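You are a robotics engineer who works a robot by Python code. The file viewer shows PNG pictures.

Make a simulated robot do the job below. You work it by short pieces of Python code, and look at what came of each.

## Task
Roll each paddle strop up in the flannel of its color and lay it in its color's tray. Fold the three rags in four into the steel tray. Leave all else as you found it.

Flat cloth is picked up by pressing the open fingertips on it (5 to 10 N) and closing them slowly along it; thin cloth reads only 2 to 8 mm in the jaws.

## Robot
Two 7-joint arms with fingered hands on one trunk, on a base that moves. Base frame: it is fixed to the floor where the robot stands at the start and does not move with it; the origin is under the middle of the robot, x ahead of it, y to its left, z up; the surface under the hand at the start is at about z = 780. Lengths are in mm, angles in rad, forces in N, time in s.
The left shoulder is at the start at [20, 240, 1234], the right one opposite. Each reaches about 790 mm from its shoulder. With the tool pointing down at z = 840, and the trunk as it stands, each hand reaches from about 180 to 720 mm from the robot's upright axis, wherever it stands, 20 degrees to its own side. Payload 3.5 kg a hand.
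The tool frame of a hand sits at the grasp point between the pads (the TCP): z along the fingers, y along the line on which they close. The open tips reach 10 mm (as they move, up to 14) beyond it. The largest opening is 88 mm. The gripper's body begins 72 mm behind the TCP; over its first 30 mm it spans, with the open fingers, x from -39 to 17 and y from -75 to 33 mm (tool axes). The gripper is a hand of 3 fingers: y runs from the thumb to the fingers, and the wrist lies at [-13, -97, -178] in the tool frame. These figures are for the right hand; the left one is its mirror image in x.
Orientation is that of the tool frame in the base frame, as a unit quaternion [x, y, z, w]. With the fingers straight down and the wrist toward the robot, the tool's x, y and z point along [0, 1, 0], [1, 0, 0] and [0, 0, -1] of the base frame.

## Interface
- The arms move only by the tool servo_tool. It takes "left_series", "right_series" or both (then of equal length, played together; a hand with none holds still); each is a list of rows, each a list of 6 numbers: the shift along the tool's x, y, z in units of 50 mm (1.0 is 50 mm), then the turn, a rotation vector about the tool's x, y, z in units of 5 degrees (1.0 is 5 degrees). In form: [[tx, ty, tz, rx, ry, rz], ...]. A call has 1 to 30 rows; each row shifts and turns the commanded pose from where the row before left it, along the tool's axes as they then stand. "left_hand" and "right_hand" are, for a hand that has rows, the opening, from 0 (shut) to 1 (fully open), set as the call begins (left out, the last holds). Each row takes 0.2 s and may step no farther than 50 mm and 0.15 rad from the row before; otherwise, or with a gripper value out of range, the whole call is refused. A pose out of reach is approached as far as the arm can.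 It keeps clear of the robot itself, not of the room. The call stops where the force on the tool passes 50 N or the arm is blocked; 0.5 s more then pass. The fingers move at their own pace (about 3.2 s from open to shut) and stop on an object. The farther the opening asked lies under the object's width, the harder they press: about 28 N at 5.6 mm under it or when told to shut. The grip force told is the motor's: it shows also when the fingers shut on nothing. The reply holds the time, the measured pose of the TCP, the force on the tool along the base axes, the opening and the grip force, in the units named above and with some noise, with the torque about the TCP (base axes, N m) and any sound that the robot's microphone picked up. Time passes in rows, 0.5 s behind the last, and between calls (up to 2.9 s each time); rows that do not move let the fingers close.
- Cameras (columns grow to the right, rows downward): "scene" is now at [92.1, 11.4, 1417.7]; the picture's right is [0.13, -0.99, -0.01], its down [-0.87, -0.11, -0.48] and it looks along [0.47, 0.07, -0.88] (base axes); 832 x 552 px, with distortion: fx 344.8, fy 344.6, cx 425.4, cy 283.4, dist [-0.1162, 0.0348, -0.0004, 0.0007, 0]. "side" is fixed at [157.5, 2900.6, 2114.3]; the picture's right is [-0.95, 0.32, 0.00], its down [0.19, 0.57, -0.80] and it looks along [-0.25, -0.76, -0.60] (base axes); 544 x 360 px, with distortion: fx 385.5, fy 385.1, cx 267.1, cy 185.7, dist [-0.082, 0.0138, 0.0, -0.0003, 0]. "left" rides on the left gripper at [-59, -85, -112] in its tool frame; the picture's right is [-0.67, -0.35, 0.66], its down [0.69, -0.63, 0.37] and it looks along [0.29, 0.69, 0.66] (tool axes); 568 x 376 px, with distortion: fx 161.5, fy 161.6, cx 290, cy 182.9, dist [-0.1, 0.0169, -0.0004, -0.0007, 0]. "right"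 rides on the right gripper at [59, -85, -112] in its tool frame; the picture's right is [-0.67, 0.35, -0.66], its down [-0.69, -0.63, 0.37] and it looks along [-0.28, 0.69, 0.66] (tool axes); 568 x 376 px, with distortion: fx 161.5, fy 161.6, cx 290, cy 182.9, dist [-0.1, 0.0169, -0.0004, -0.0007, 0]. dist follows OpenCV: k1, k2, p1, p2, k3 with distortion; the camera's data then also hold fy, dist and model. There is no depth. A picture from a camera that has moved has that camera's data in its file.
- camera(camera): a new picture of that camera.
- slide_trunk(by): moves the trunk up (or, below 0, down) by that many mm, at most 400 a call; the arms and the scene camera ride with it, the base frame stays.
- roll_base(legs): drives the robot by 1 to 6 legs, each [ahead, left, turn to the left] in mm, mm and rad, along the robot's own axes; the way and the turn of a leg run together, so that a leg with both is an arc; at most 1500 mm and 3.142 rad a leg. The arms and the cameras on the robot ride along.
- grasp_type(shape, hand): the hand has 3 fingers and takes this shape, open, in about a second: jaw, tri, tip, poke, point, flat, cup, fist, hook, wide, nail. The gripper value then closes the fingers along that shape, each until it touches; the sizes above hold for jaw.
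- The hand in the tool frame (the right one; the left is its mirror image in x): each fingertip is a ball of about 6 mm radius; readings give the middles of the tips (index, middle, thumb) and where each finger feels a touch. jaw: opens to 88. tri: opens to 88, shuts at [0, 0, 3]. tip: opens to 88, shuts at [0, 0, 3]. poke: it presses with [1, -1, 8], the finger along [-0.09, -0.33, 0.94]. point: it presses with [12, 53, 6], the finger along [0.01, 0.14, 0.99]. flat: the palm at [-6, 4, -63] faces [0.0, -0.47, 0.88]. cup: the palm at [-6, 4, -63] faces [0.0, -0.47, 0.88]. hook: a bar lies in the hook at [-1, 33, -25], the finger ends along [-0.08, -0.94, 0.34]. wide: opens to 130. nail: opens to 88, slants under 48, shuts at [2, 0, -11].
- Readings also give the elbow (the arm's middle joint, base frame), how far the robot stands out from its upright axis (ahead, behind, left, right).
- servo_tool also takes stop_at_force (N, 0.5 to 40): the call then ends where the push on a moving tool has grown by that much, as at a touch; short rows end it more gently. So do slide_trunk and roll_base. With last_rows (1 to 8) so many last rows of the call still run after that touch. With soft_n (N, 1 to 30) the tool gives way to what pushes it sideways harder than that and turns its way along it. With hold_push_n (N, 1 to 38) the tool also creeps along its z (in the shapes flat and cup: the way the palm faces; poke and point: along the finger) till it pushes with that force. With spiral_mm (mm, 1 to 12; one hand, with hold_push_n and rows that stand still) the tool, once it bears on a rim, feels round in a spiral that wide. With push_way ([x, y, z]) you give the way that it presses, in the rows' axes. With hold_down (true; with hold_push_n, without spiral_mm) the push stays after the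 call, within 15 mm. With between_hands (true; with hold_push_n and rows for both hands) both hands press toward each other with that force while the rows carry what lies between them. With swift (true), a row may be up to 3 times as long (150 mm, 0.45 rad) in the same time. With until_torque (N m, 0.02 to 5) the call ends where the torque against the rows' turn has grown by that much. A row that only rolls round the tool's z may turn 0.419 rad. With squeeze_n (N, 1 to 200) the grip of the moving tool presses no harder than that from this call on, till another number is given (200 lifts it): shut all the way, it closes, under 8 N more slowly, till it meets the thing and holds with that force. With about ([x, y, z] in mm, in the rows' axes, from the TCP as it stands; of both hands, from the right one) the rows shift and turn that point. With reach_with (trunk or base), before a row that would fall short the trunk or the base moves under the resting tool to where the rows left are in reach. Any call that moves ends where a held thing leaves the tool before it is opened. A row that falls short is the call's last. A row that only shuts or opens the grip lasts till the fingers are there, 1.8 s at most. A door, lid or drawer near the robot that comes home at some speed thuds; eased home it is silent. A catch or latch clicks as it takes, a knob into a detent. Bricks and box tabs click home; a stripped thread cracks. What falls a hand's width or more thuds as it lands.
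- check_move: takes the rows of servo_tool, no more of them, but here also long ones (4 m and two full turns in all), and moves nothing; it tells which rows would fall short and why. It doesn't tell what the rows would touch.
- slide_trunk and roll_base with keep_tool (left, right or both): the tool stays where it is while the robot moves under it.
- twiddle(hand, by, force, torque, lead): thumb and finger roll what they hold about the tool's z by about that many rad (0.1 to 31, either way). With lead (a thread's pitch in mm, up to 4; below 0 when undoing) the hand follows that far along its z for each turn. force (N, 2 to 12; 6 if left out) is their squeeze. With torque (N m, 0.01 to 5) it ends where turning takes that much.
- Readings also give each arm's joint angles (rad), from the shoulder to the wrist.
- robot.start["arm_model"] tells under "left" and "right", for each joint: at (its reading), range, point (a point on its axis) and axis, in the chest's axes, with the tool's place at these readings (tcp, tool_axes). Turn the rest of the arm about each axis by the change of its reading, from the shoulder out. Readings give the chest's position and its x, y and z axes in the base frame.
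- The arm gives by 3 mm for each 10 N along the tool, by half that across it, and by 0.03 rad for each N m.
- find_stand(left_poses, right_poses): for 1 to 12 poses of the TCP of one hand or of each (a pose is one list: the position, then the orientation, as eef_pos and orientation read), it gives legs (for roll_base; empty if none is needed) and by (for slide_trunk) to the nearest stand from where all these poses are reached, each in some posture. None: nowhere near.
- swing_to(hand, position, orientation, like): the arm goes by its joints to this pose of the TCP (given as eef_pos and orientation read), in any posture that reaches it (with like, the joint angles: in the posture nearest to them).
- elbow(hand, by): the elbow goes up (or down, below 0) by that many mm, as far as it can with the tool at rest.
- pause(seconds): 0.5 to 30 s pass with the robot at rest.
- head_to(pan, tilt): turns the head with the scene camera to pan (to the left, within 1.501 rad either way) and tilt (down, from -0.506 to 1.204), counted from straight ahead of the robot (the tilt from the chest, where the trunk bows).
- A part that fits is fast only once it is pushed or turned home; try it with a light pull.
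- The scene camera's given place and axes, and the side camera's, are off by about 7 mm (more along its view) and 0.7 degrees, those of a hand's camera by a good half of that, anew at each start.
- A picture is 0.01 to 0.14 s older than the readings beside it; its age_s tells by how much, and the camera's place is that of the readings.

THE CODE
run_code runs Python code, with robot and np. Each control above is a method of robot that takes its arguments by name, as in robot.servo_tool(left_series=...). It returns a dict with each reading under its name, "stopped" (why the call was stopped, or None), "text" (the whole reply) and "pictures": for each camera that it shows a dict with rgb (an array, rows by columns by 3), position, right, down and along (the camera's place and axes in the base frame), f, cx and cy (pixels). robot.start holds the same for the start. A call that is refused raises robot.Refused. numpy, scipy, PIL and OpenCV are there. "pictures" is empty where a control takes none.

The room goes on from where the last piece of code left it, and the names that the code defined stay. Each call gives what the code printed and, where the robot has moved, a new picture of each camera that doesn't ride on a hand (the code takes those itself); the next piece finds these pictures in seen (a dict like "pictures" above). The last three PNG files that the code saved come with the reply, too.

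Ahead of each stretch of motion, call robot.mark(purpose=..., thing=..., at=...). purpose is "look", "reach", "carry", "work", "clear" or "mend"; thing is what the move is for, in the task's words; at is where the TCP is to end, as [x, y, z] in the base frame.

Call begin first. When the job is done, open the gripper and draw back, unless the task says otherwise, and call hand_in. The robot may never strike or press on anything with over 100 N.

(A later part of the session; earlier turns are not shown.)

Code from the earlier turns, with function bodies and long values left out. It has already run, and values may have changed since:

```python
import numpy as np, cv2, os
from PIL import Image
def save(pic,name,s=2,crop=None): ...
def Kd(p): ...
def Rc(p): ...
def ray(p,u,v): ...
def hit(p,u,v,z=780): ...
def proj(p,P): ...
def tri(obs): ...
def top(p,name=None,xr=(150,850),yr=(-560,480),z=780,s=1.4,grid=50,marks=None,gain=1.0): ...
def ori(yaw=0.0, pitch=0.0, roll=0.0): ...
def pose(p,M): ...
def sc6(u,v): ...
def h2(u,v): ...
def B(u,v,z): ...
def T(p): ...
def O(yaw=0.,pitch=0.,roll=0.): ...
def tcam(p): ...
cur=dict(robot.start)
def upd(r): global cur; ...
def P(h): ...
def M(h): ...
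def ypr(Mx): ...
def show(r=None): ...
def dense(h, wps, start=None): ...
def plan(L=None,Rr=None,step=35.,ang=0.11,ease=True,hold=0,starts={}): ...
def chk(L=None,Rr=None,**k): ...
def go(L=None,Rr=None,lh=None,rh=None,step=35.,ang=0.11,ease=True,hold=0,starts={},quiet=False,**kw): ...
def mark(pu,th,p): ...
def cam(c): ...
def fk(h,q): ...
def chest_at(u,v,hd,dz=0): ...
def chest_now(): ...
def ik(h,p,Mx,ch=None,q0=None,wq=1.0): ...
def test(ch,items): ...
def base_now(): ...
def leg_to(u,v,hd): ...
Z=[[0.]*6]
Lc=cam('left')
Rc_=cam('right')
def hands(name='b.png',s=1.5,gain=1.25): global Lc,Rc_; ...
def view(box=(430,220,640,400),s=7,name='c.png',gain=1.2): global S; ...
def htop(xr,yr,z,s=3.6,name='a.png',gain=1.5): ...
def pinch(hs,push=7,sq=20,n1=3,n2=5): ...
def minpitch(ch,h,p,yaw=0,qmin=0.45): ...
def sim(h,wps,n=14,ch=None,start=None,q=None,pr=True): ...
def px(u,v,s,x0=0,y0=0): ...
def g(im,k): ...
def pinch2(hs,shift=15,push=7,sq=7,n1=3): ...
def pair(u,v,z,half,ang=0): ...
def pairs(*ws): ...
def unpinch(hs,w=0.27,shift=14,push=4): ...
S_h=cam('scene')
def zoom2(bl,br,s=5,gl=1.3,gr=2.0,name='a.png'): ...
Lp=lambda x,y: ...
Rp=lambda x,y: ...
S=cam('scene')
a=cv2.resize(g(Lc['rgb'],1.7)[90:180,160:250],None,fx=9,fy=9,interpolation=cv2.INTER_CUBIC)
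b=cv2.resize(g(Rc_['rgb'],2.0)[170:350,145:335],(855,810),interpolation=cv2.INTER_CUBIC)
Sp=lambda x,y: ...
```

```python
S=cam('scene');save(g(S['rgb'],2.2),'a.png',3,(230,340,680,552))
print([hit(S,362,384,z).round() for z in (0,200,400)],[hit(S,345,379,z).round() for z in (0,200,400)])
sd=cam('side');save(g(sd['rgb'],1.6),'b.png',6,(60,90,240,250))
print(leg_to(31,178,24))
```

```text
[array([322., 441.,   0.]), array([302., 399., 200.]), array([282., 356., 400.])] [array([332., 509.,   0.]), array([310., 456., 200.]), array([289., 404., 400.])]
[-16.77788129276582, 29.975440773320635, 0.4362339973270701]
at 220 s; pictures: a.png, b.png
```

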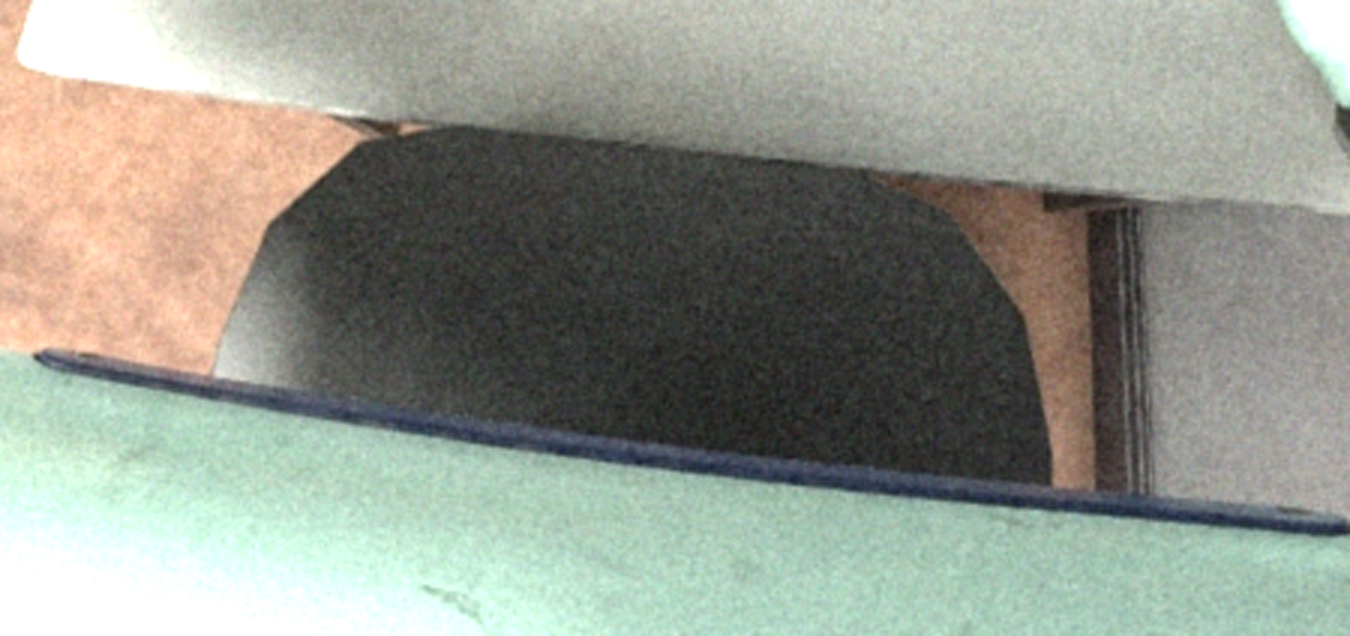

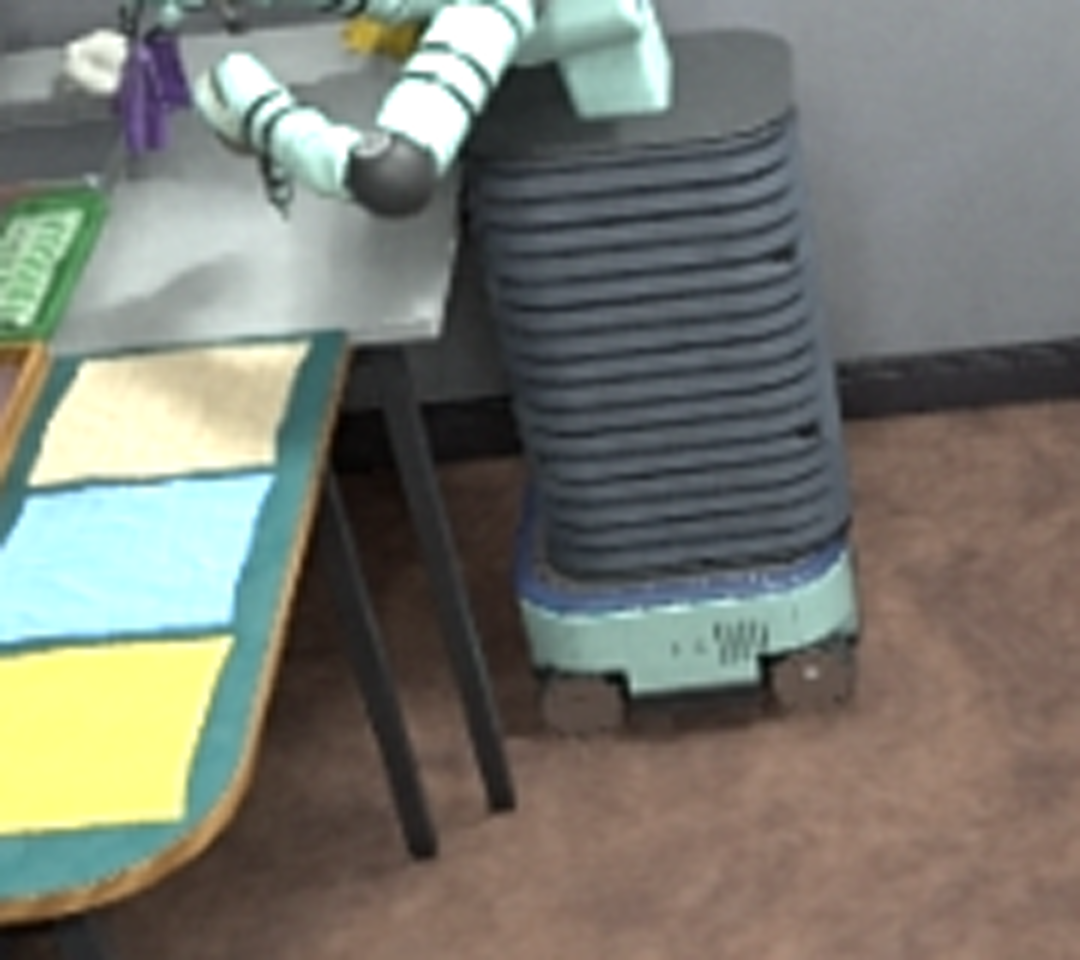

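```python
mark('carry','purple rag',(800,48,862))
r=upd(robot.roll_base(legs=[leg_to(31,178,24)],keep_tool='right'));show(r)
W=[((735,44,928),O(0,25)),((795,48,868),O(0,16))]
print(chk(None,W+[((838,48,805),O(0,12))]))
r=go(None,W,step=25)
hands('b.png');S=cam('scene');top(S,'a.png',xr=(640,960),yr=(-180,180),z=822,s=3,grid=20,gain=1.5);
```

```text
L p [284.4 511.3 871.2] ypr [-52.7  -0.2  -0.3] F [-0.2 -0.  -0.4] w 24.3 gf 0.1 elb [ -27.  712. 1045.] q [0.518, 1.236, -0.529, 2.227, 1.855, -1.227, -0.138]
R p [639.6  11.5 949.4] ypr [-3.7 40.   0. ] F [-1.4 -2.6  0.9] w 0.0 gf 8.5 elb [ 280. -193.  912.] q [0.077, 0.737, 0.028, 2.306, 0.171, -1.44, 1.361]
t 224.8 base [ 29.8 182.2] 24.6 trunk [-219.0, 236.0]
every row is in reach
right fingertips at the last pose, as now bent (base frame): [[839.0, -57.0, 803.0], [839.0, -72.0, 802.0], [828.0, -62.0, 800.0]]
L p [284.4 511.3 871.1] ypr [-52.7  -0.2  -0.3] F [ 0.5 -0.7  0. ] w 24.3 gf 0.1 elb [ -28.  712. 1045.] q [0.517, 1.237, -0.527, 2.231, 1.854, -1.225, -0.136]
R p [795.2  48.2 868.1] ypr [-0.2 15.8 -0.1] F [-2.2 -3.2  1.6] w 0.0 gf 8.4 elb [ 411. -113.  959.] q [0.632, 0.759, -0.131, 1.44, 0.602, -1.283, 1.047]
t 227.2 base [ 29.8 182.2] 24.6 trunk [-219.0, 236.0]
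at 227 s; pictures: scene, side, b.png, a.png
```

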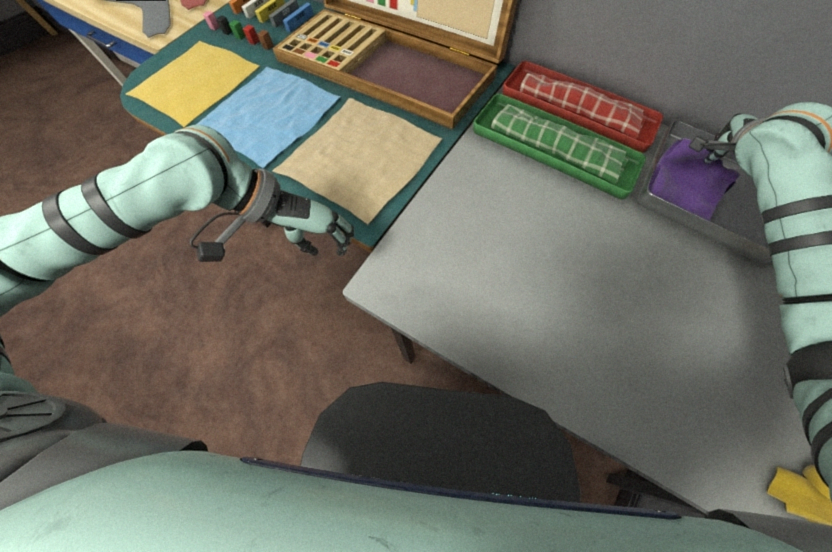

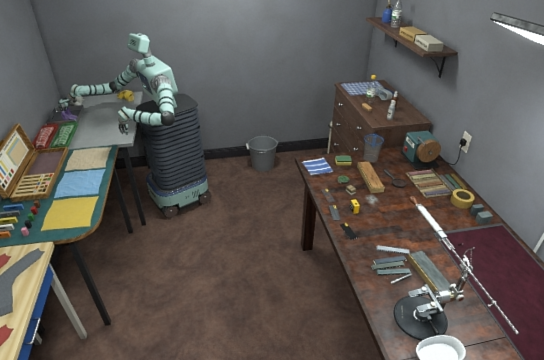

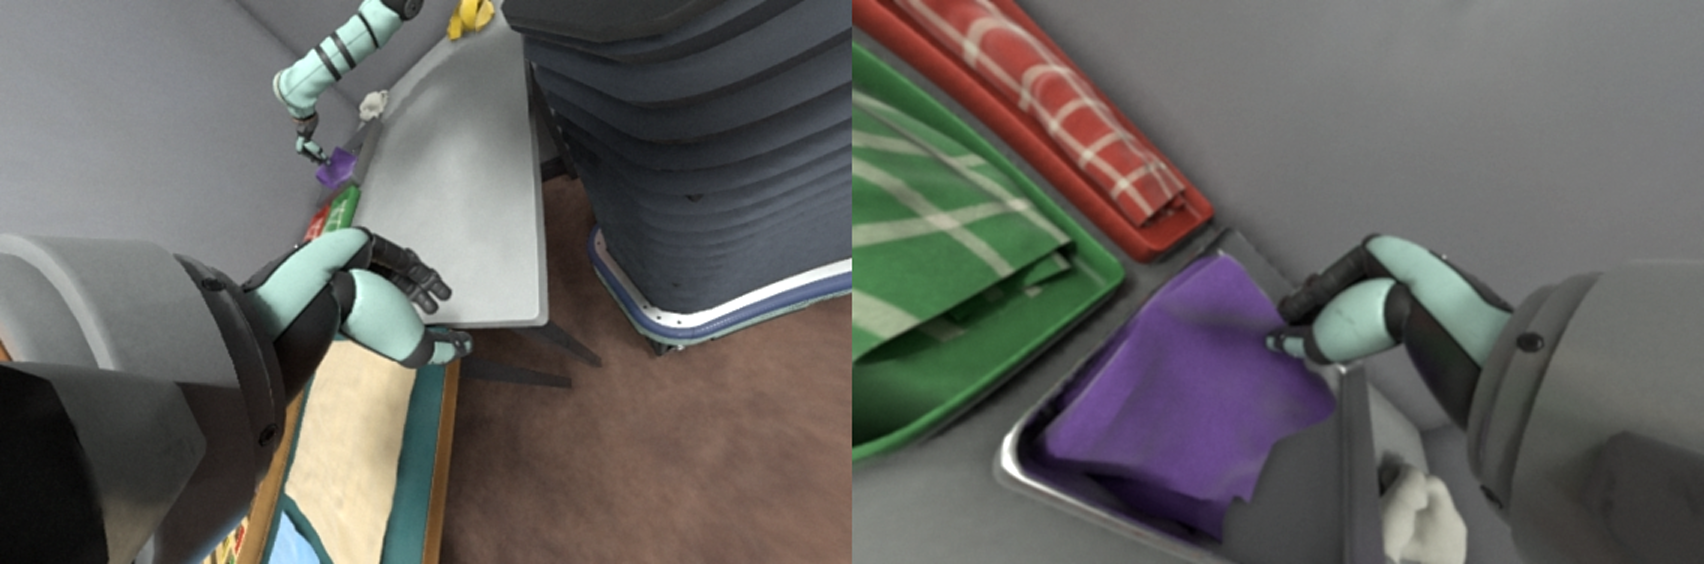

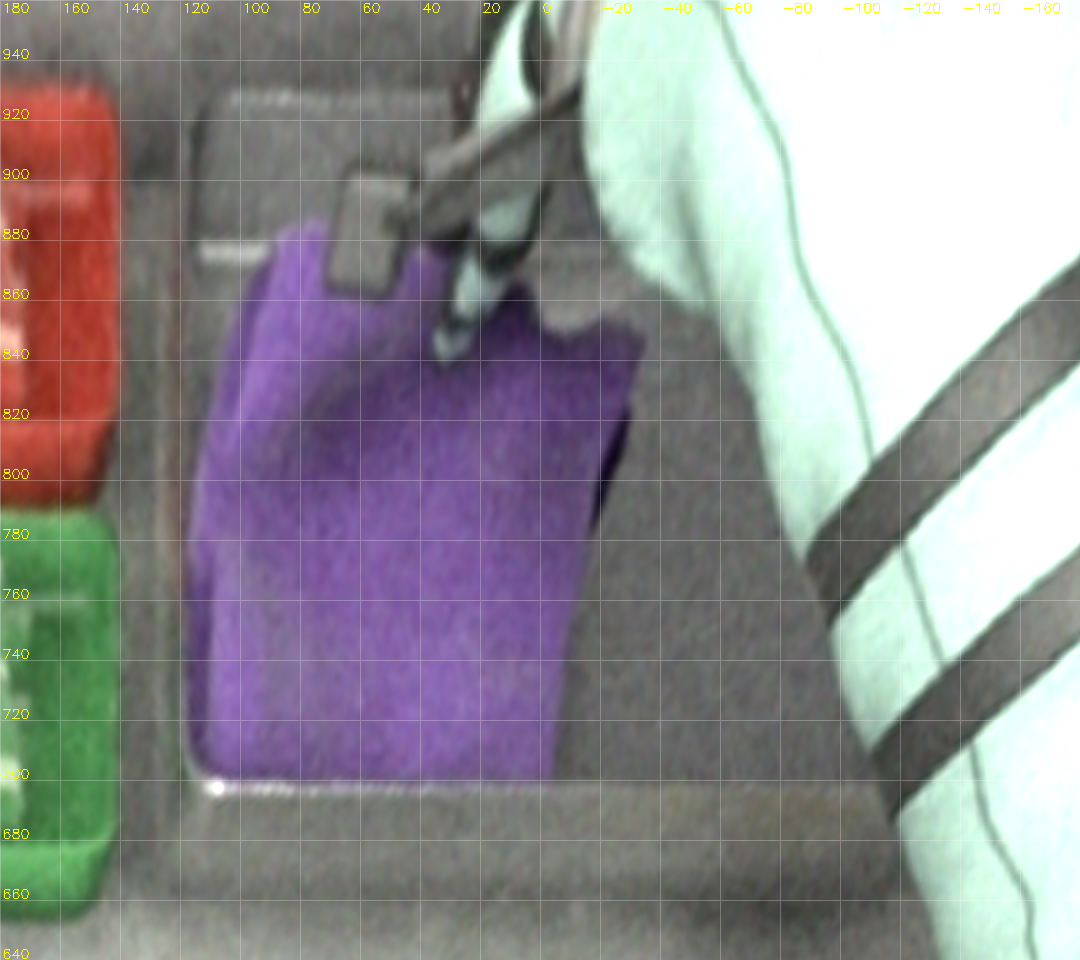

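```python
mark('carry','purple rag',(836,43,805))
r=go(None,[((822,45,832),O(0,13)),((836,43,805),O(0,12))],step=18,stop_at_force=8)
hands('b.png')
```

```text
L p [284.5 511.4 871. ] ypr [-52.7  -0.2  -0.3] F [ 0.5 -0.8  0. ] w 24.3 gf 0.0 elb [ -28.  712. 1045.] q [0.517, 1.237, -0.527, 2.231, 1.854, -1.225, -0.136]
R p [835.6  43.5 805.3] ypr [ 0.2 12.1  0.1] F [-1.2 -3.   3.5] w 0.0 gf 8.0 elb [434. -76. 972.] q [0.773, 0.705, -0.216, 1.016, 0.574, -0.993, 0.866]
t 231.3 base [ 29.8 182.2] 24.6 trunk [-219.0, 236.0]
at 231 s; pictures: scene, side, b.png
```

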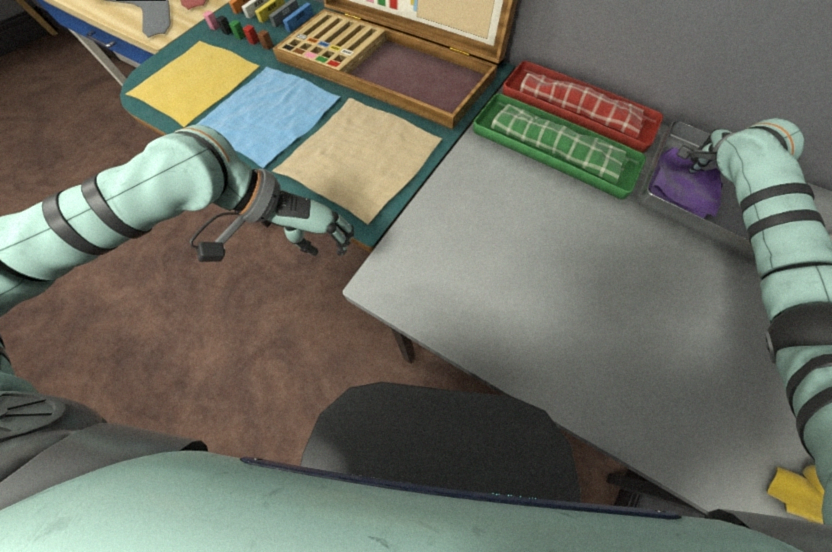

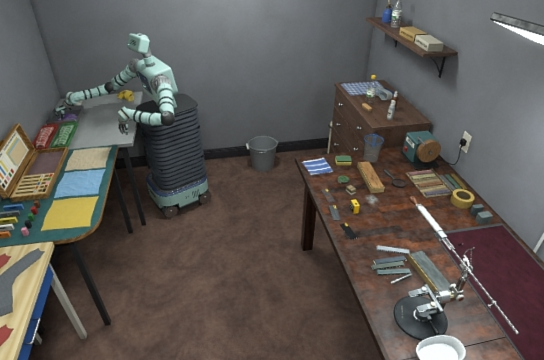

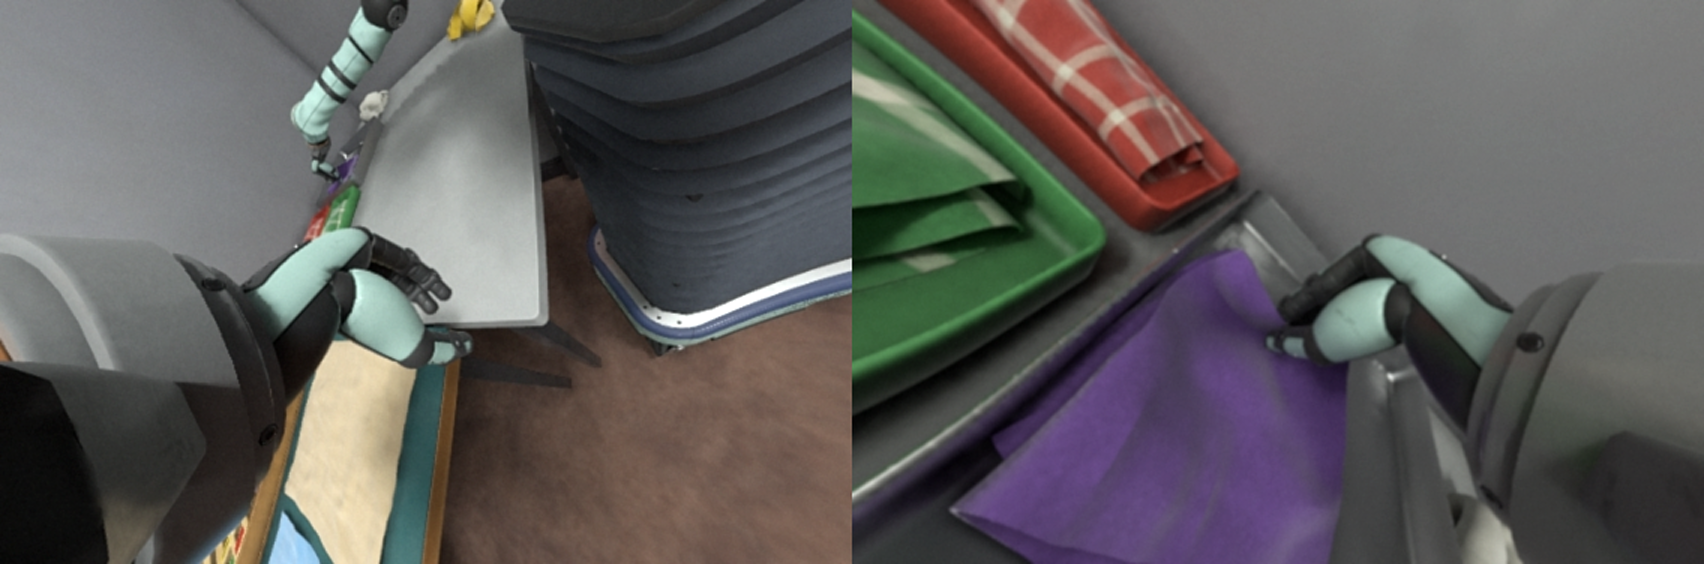

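```python
mark('clear','purple rag',(790,-40,900))
r=go(None,[((843,43,807),None)],rh=0.27,step=3,quiet=True)
r=go(None,[((838,43,845),O(0,14)),((790,-40,900),O(-10,14))],step=25)
hands('b.png');S=cam('scene');top(S,'a.png',xr=(640,960),yr=(-180,180),z=795,s=3,grid=20,gain=1.5);
top(Rc_,'c.png',xr=(640,960),yr=(-180,180),z=795,s=3,grid=20,gain=1.7);
```

```text
L p [284.6 511.2 871. ] ypr [-52.7  -0.2  -0.3] F [ 0.3 -0.9  0.3] w 24.3 gf 0.1 elb [ -28.  712. 1045.] q [0.517, 1.236, -0.529, 2.227, 1.854, -1.225, -0.138]
R p [788.8 -39.2 899.5] ypr [-10.   13.9  -0.1] F [-0.9 -1.3  1.4] w 22.4 gf 0.0 elb [ 400. -149.  973.] q [0.555, 0.866, 0.007, 1.499, 0.709, -1.445, 1.126]
t 234.3 base [ 29.8 182.2] 24.6 trunk [-219.0, 236.0]
at 234 s; pictures: scene, side, b.png, a.png, c.png
```

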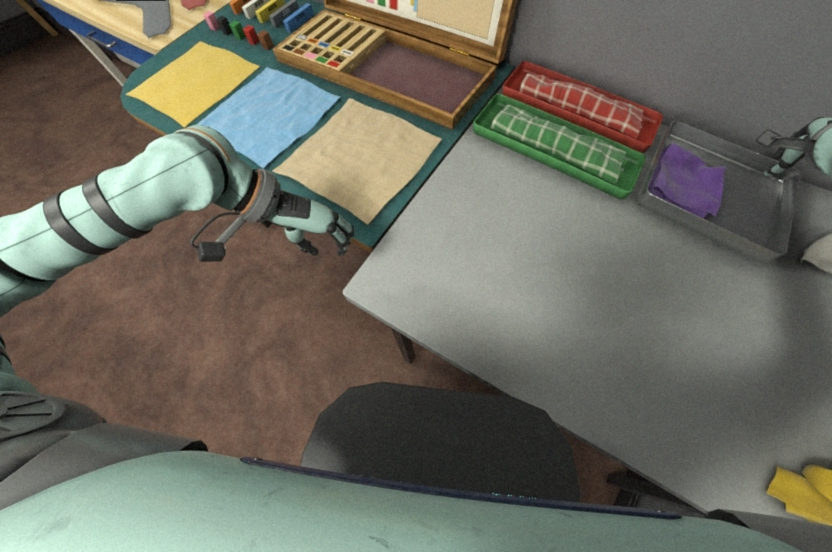

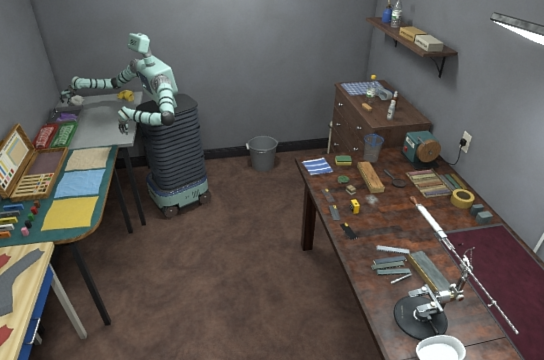

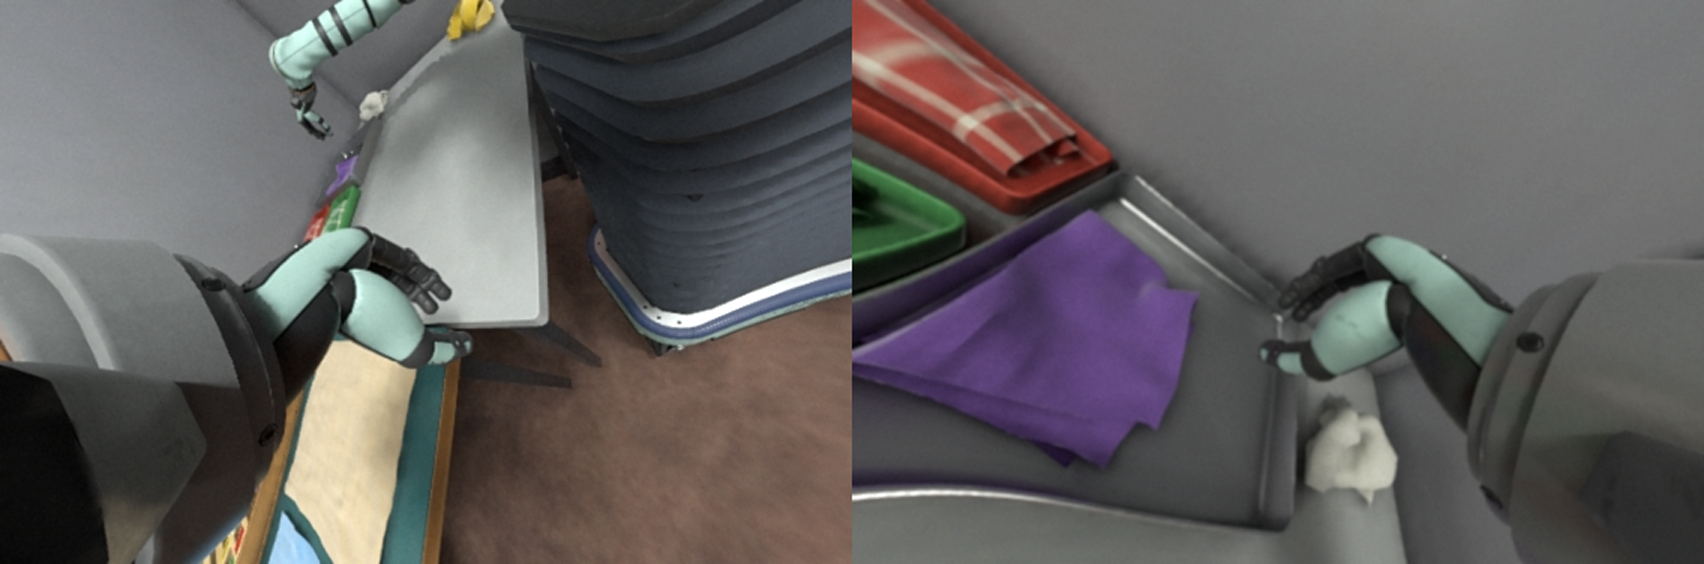

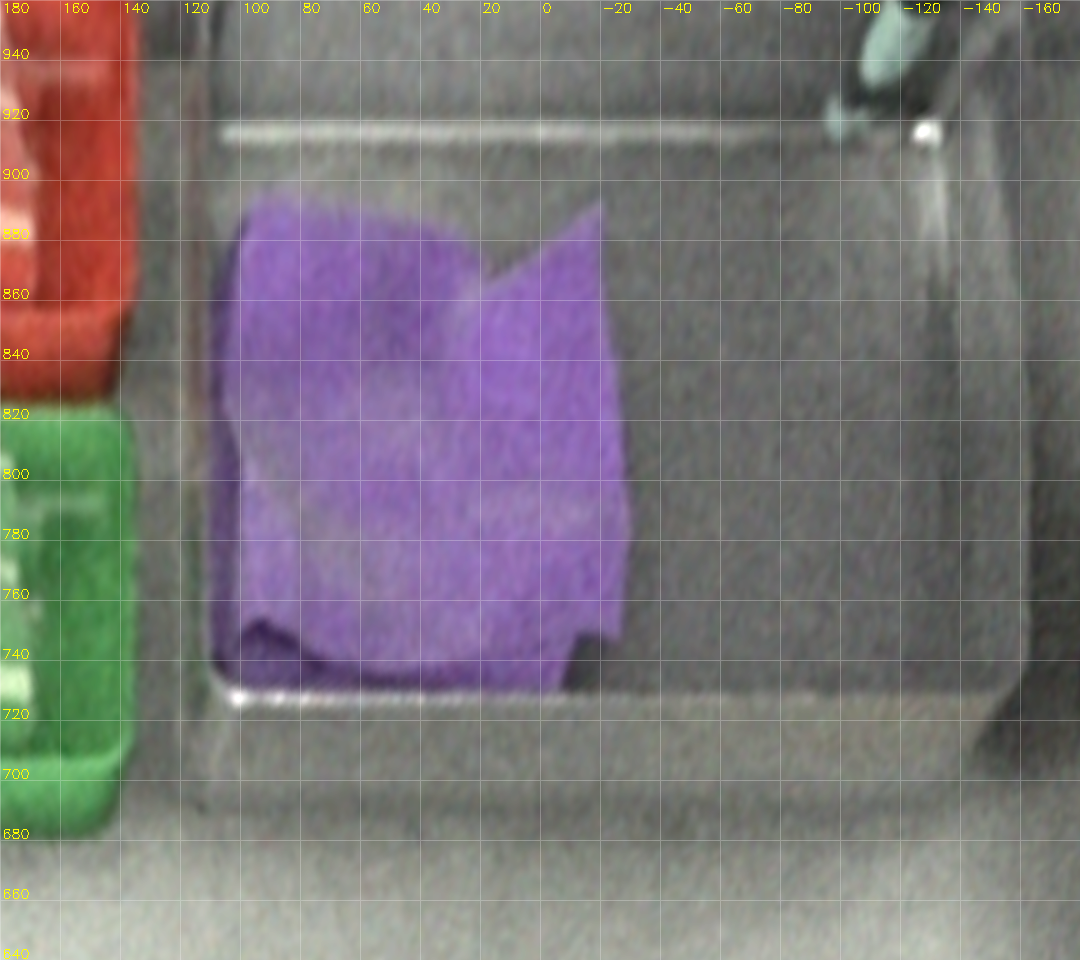

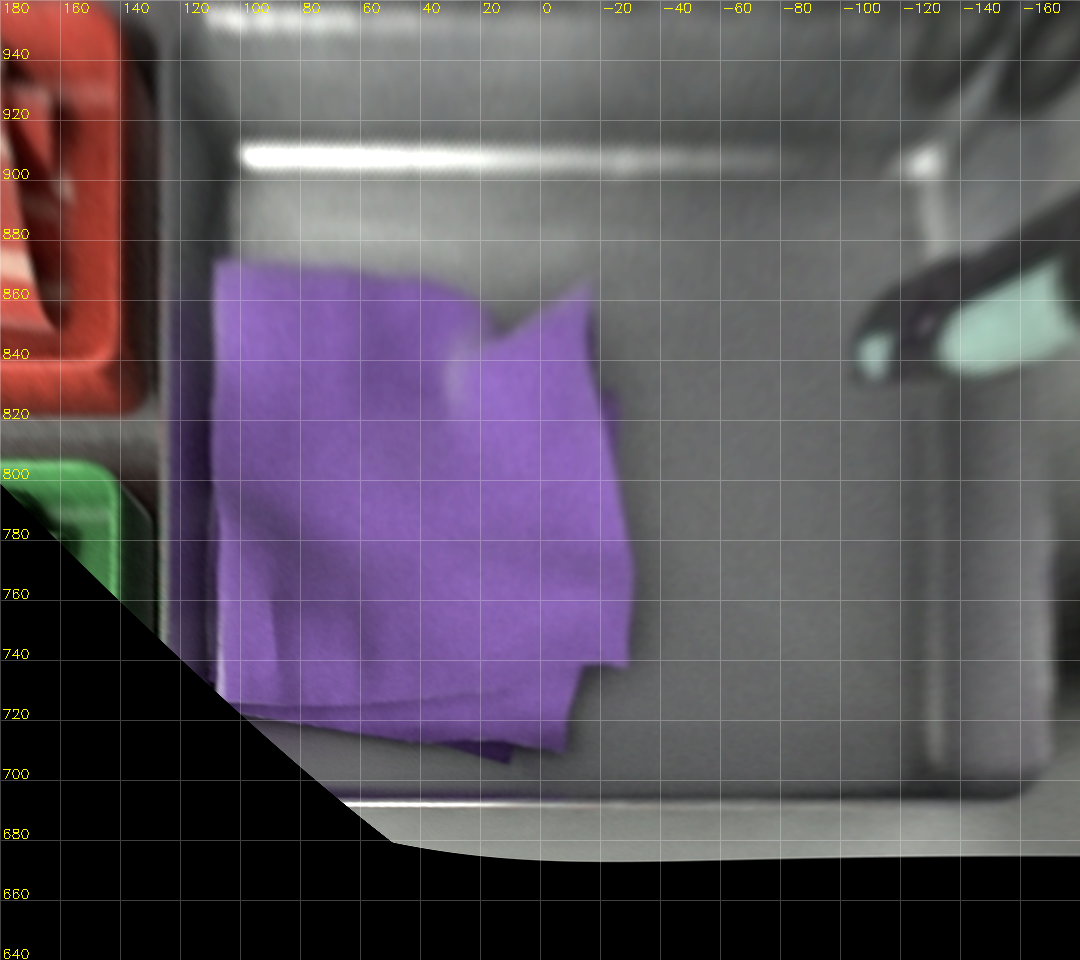

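```python
def pixof(p,u,v,z): return tuple(proj(p,np.array([[u,v,z]],float))[0])
def tri2(pa,a,pb,b,z): return tri([(pa,*pixof(pa,*a,z)),(pb,*pixof(pb,*b,z))])
for a,b in [((893,92),(873,107)),((893,-20),(866,-16)),((863,17),(846,12)),((747,-26),(738,-29)),((750,-13),(738,-14)),((752,95),(726,106)),((882,35),(866,38))]:
    print(tri2(S,a,Rc_,b,795))
save(g(Rc_['rgb'],1.8),'a.png',4,(0,110,260,340))
save(g(S['rgb'],1.6),'c.png',8,(630,110,800,260))
```

```text
(array([851.3,  99.2, 821.5]), [2.564760578361533, 2.5647605783613505])
(array([827.6,  -0.4, 839.5]), [3.6427846267649477, 3.6427846267648425])
(array([838.6,  18.8, 809.3]), [6.032835086960564, 6.032835086960677])
(array([735.8, -23.2, 805. ]), [2.249361039523078, 2.2493610395230292])
(array([735.3,  -8.7, 807.7]), [1.9190936690922478, 1.9190936690923257])
(array([723.2, 100. , 818. ]), [2.3892525337546933, 2.3892525337546116])
(array([854.1,  40.2, 811.9]), [3.367707571572334, 3.367707571572399])
at 234 s; pictures: a.png, c.png
```

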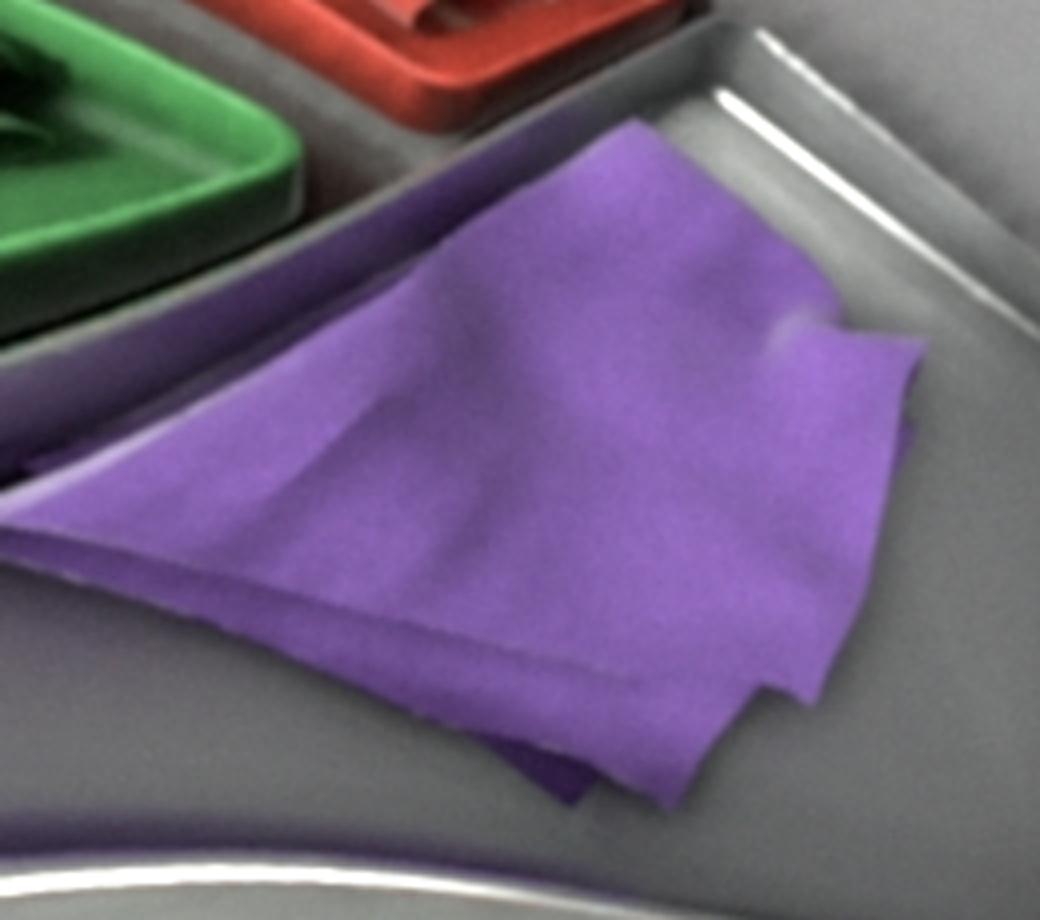

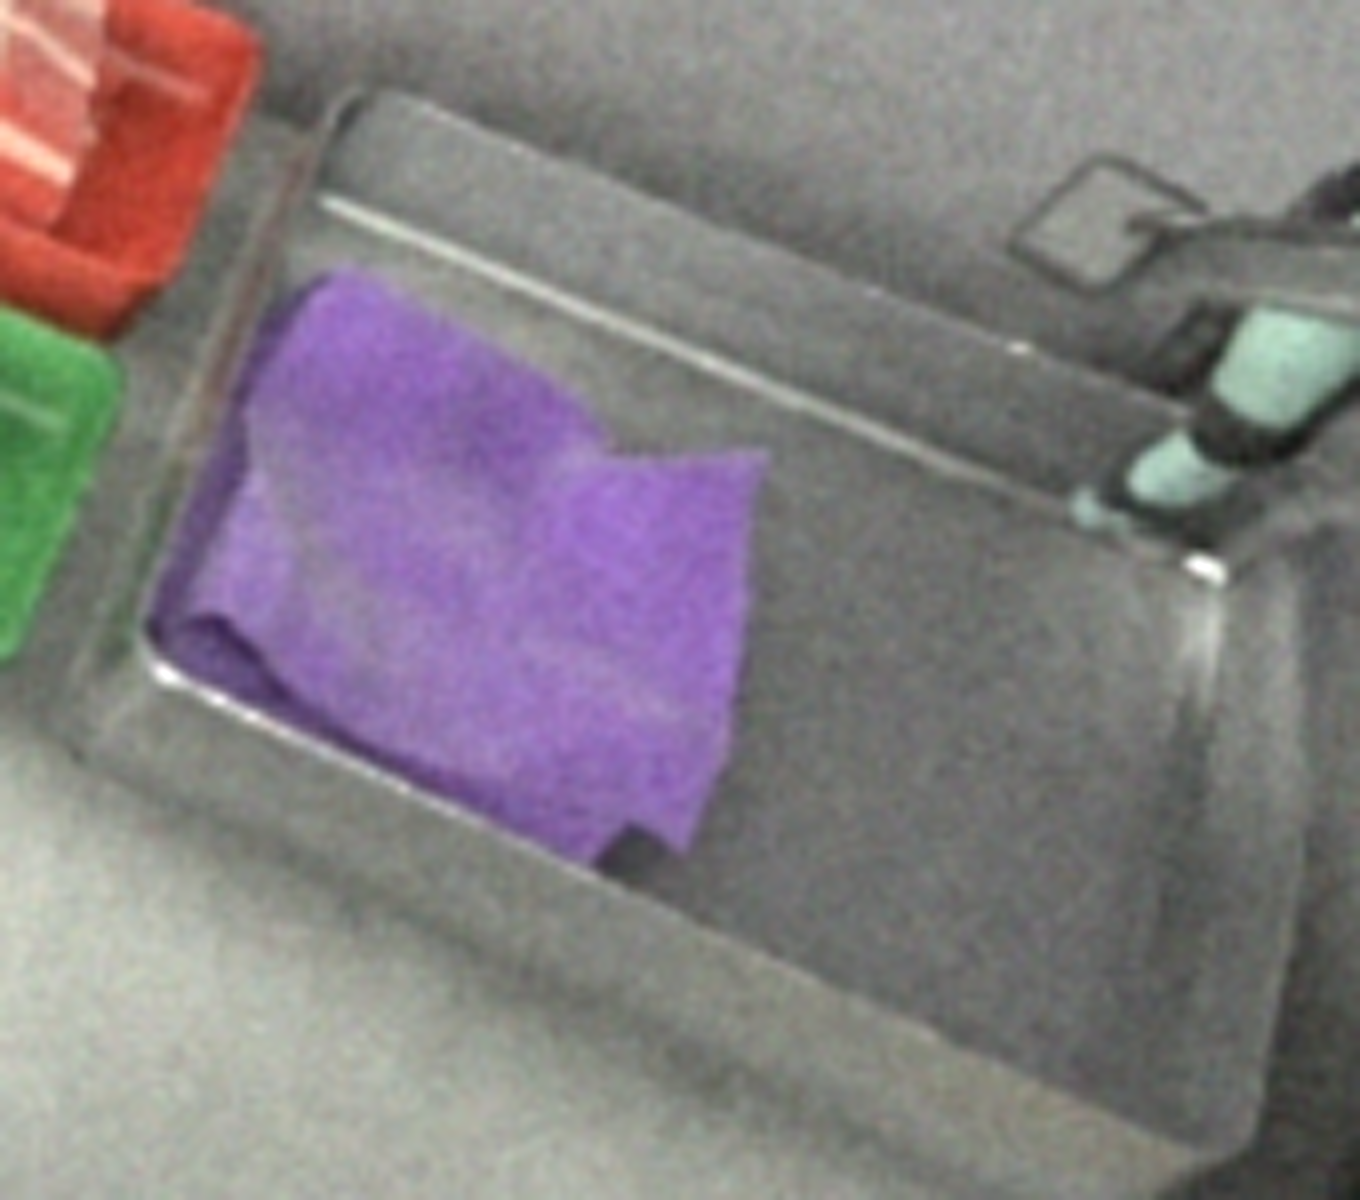

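```python
mark('work','purple rag',(838,-2,798))
r=go(None,[((808,-8,865),O(0,10)),((828,-2,828),O(0,9)),((838,-2,804),O(0,9))],step=22,quiet=True)
r=upd(robot.servo_tool(right_series=Z*4,hold_push_n=5));show(r)
mark('clear','purple rag',(800,-40,890))
r=go(None,[((832,-4,840),O(0,11)),((790,-40,895),O(-10,14))],step=28)
hands('b.png');S=cam('scene');top(S,'a.png',xr=(640,960),yr=(-180,180),z=795,s=3,grid=20,gain=1.5);
top(Rc_,'c.png',xr=(640,960),yr=(-180,180),z=795,s=3,grid=20,gain=1.7);
```

```text
L p [284.4 511.3 871.1] ypr [-52.7  -0.2  -0.3] F [-0.1 -0.9  0.3] w 24.3 gf 0.0 elb [ -28.  712. 1045.] q [0.515, 1.236, -0.529, 2.229, 1.852, -1.225, -0.138]
R p [838.8  -2.4 801.8] ypr [-0.1  9.3 -0.4] F [-2.  -2.   3.4] w 22.4 gf 0.1 elb [435. -90. 981.] q [0.766, 0.756, -0.168, 0.941, 0.689, -0.974, 0.719]
t 237.5 base [ 29.8 182.2] 24.6 trunk [-219.0, 236.0]
L p [284.5 511.2 871.1] ypr [-52.7  -0.2  -0.3] F [-0.4 -0.8  0.1] w 24.3 gf 0.0 elb [ -28.  712. 1045.] q [0.517, 1.236, -0.529, 2.227, 1.854, -1.225, -0.138]
R p [789.9 -41.5 894.7] ypr [-10.1  13.8   0.2] F [ 0.2 -1.1 -0.6] w 22.7 gf 0.0 elb [ 399. -148.  970.] q [0.55, 0.85, 0.023, 1.485, 0.696, -1.426, 1.103]
t 239.1 base [ 29.8 182.2] 24.6 trunk [-219.0, 235.0]
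at 239 s; pictures: scene, side, b.png, a.png, c.png
```

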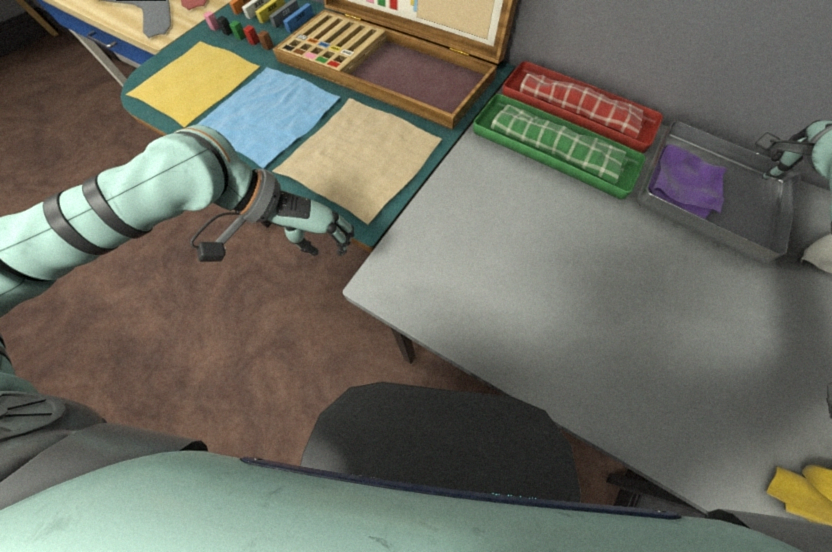

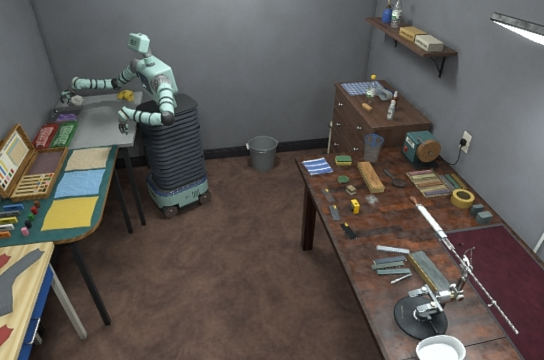

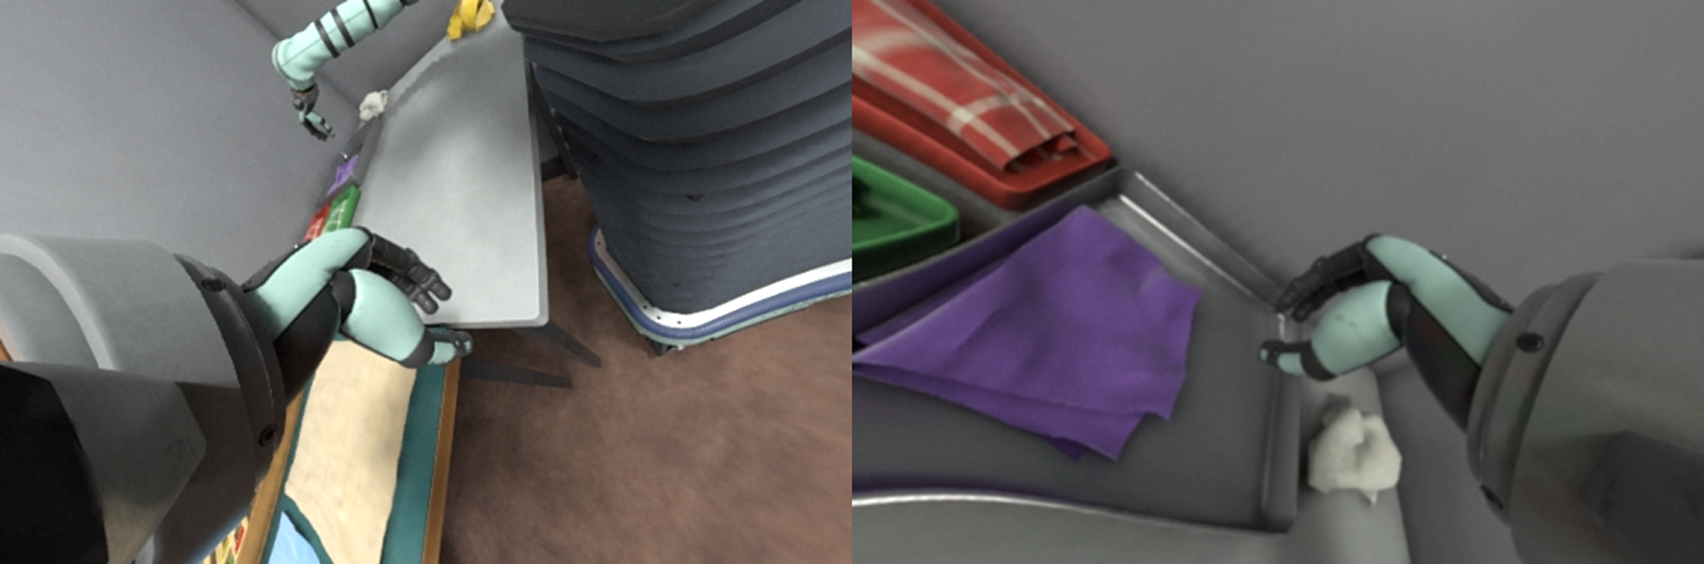

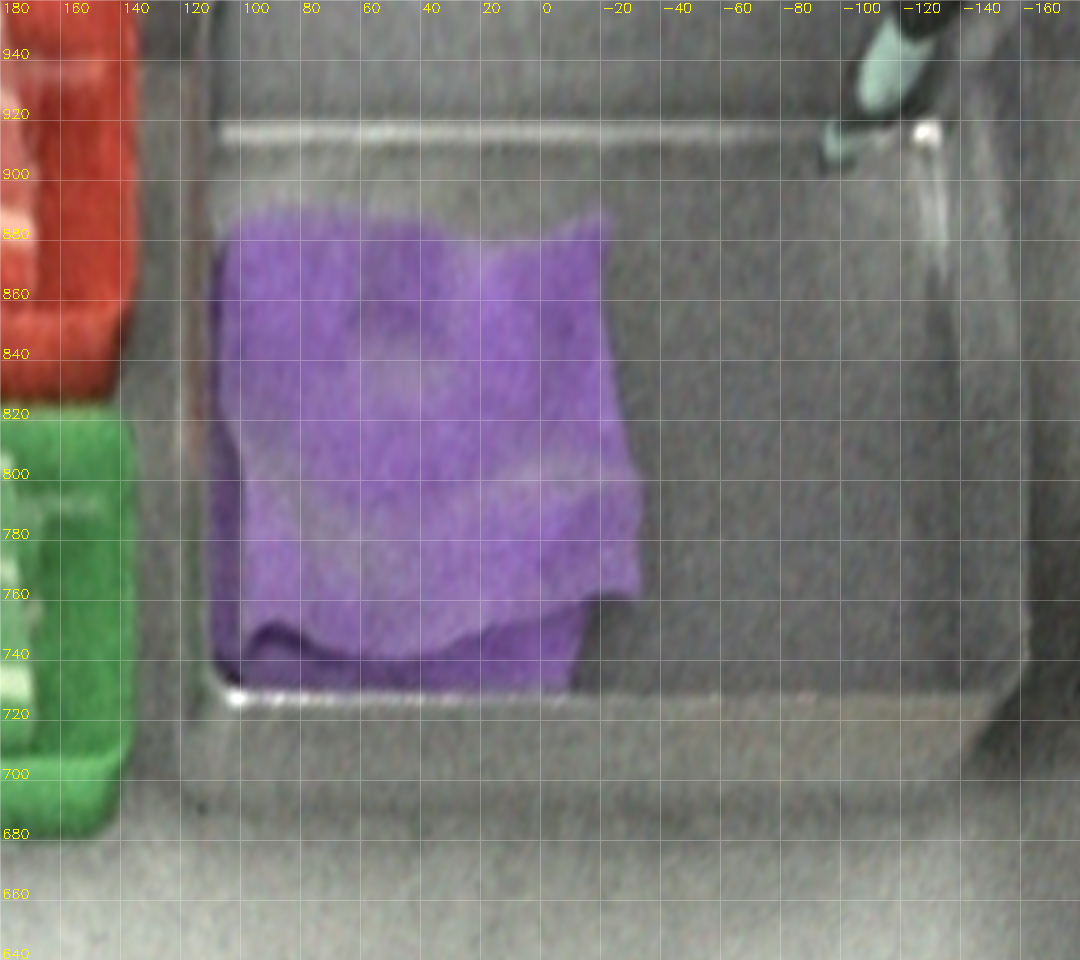

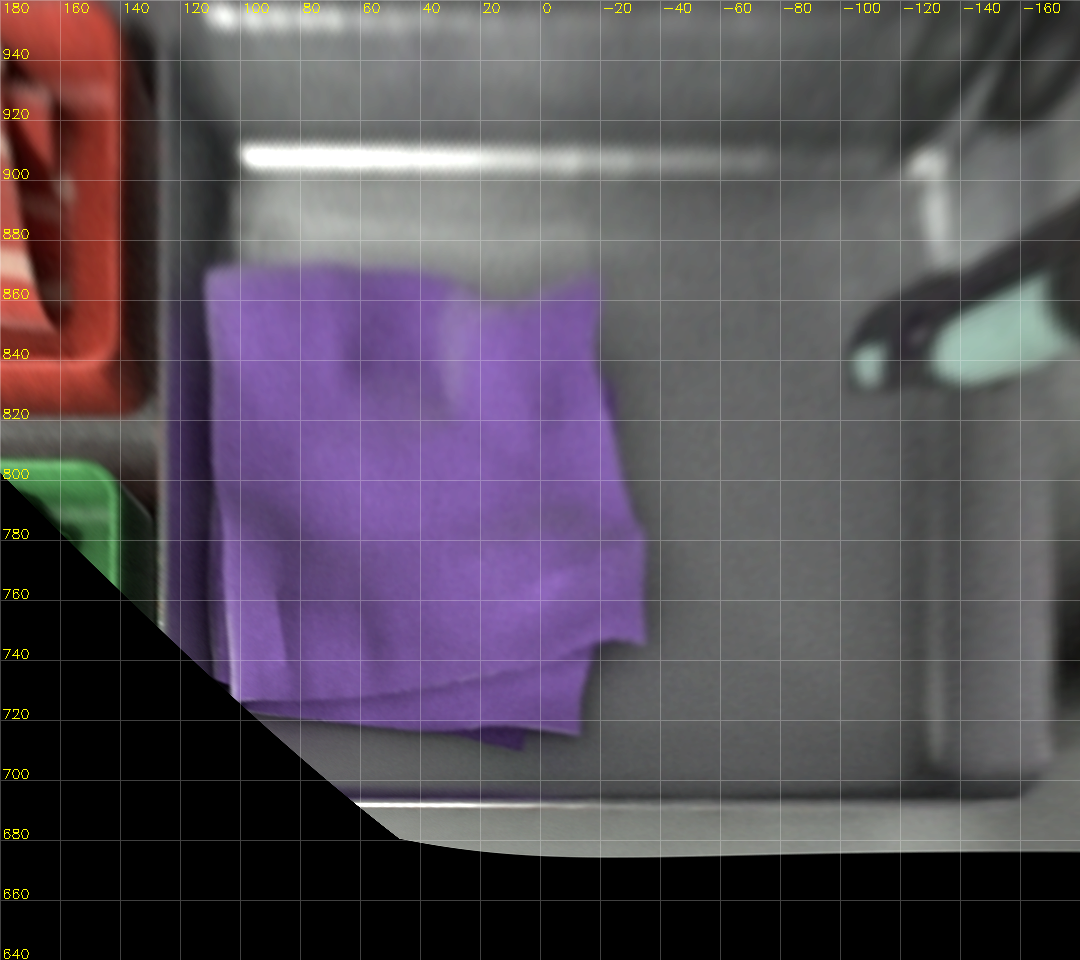

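```python
R_w=Rc_
save(g(S_h['rgb'],1.3),'a.png',11,(620,105,730,180))
save(g(Rc_['rgb'],1.4),'b.png',11,(290,250,385,350))
top(S_h,'c.png',xr=(690,960),yr=(-430,-150),z=790,s=3.5,grid=20,gain=1.3);
```

```text
at 239 s; pictures: a.png, b.png, c.png
```

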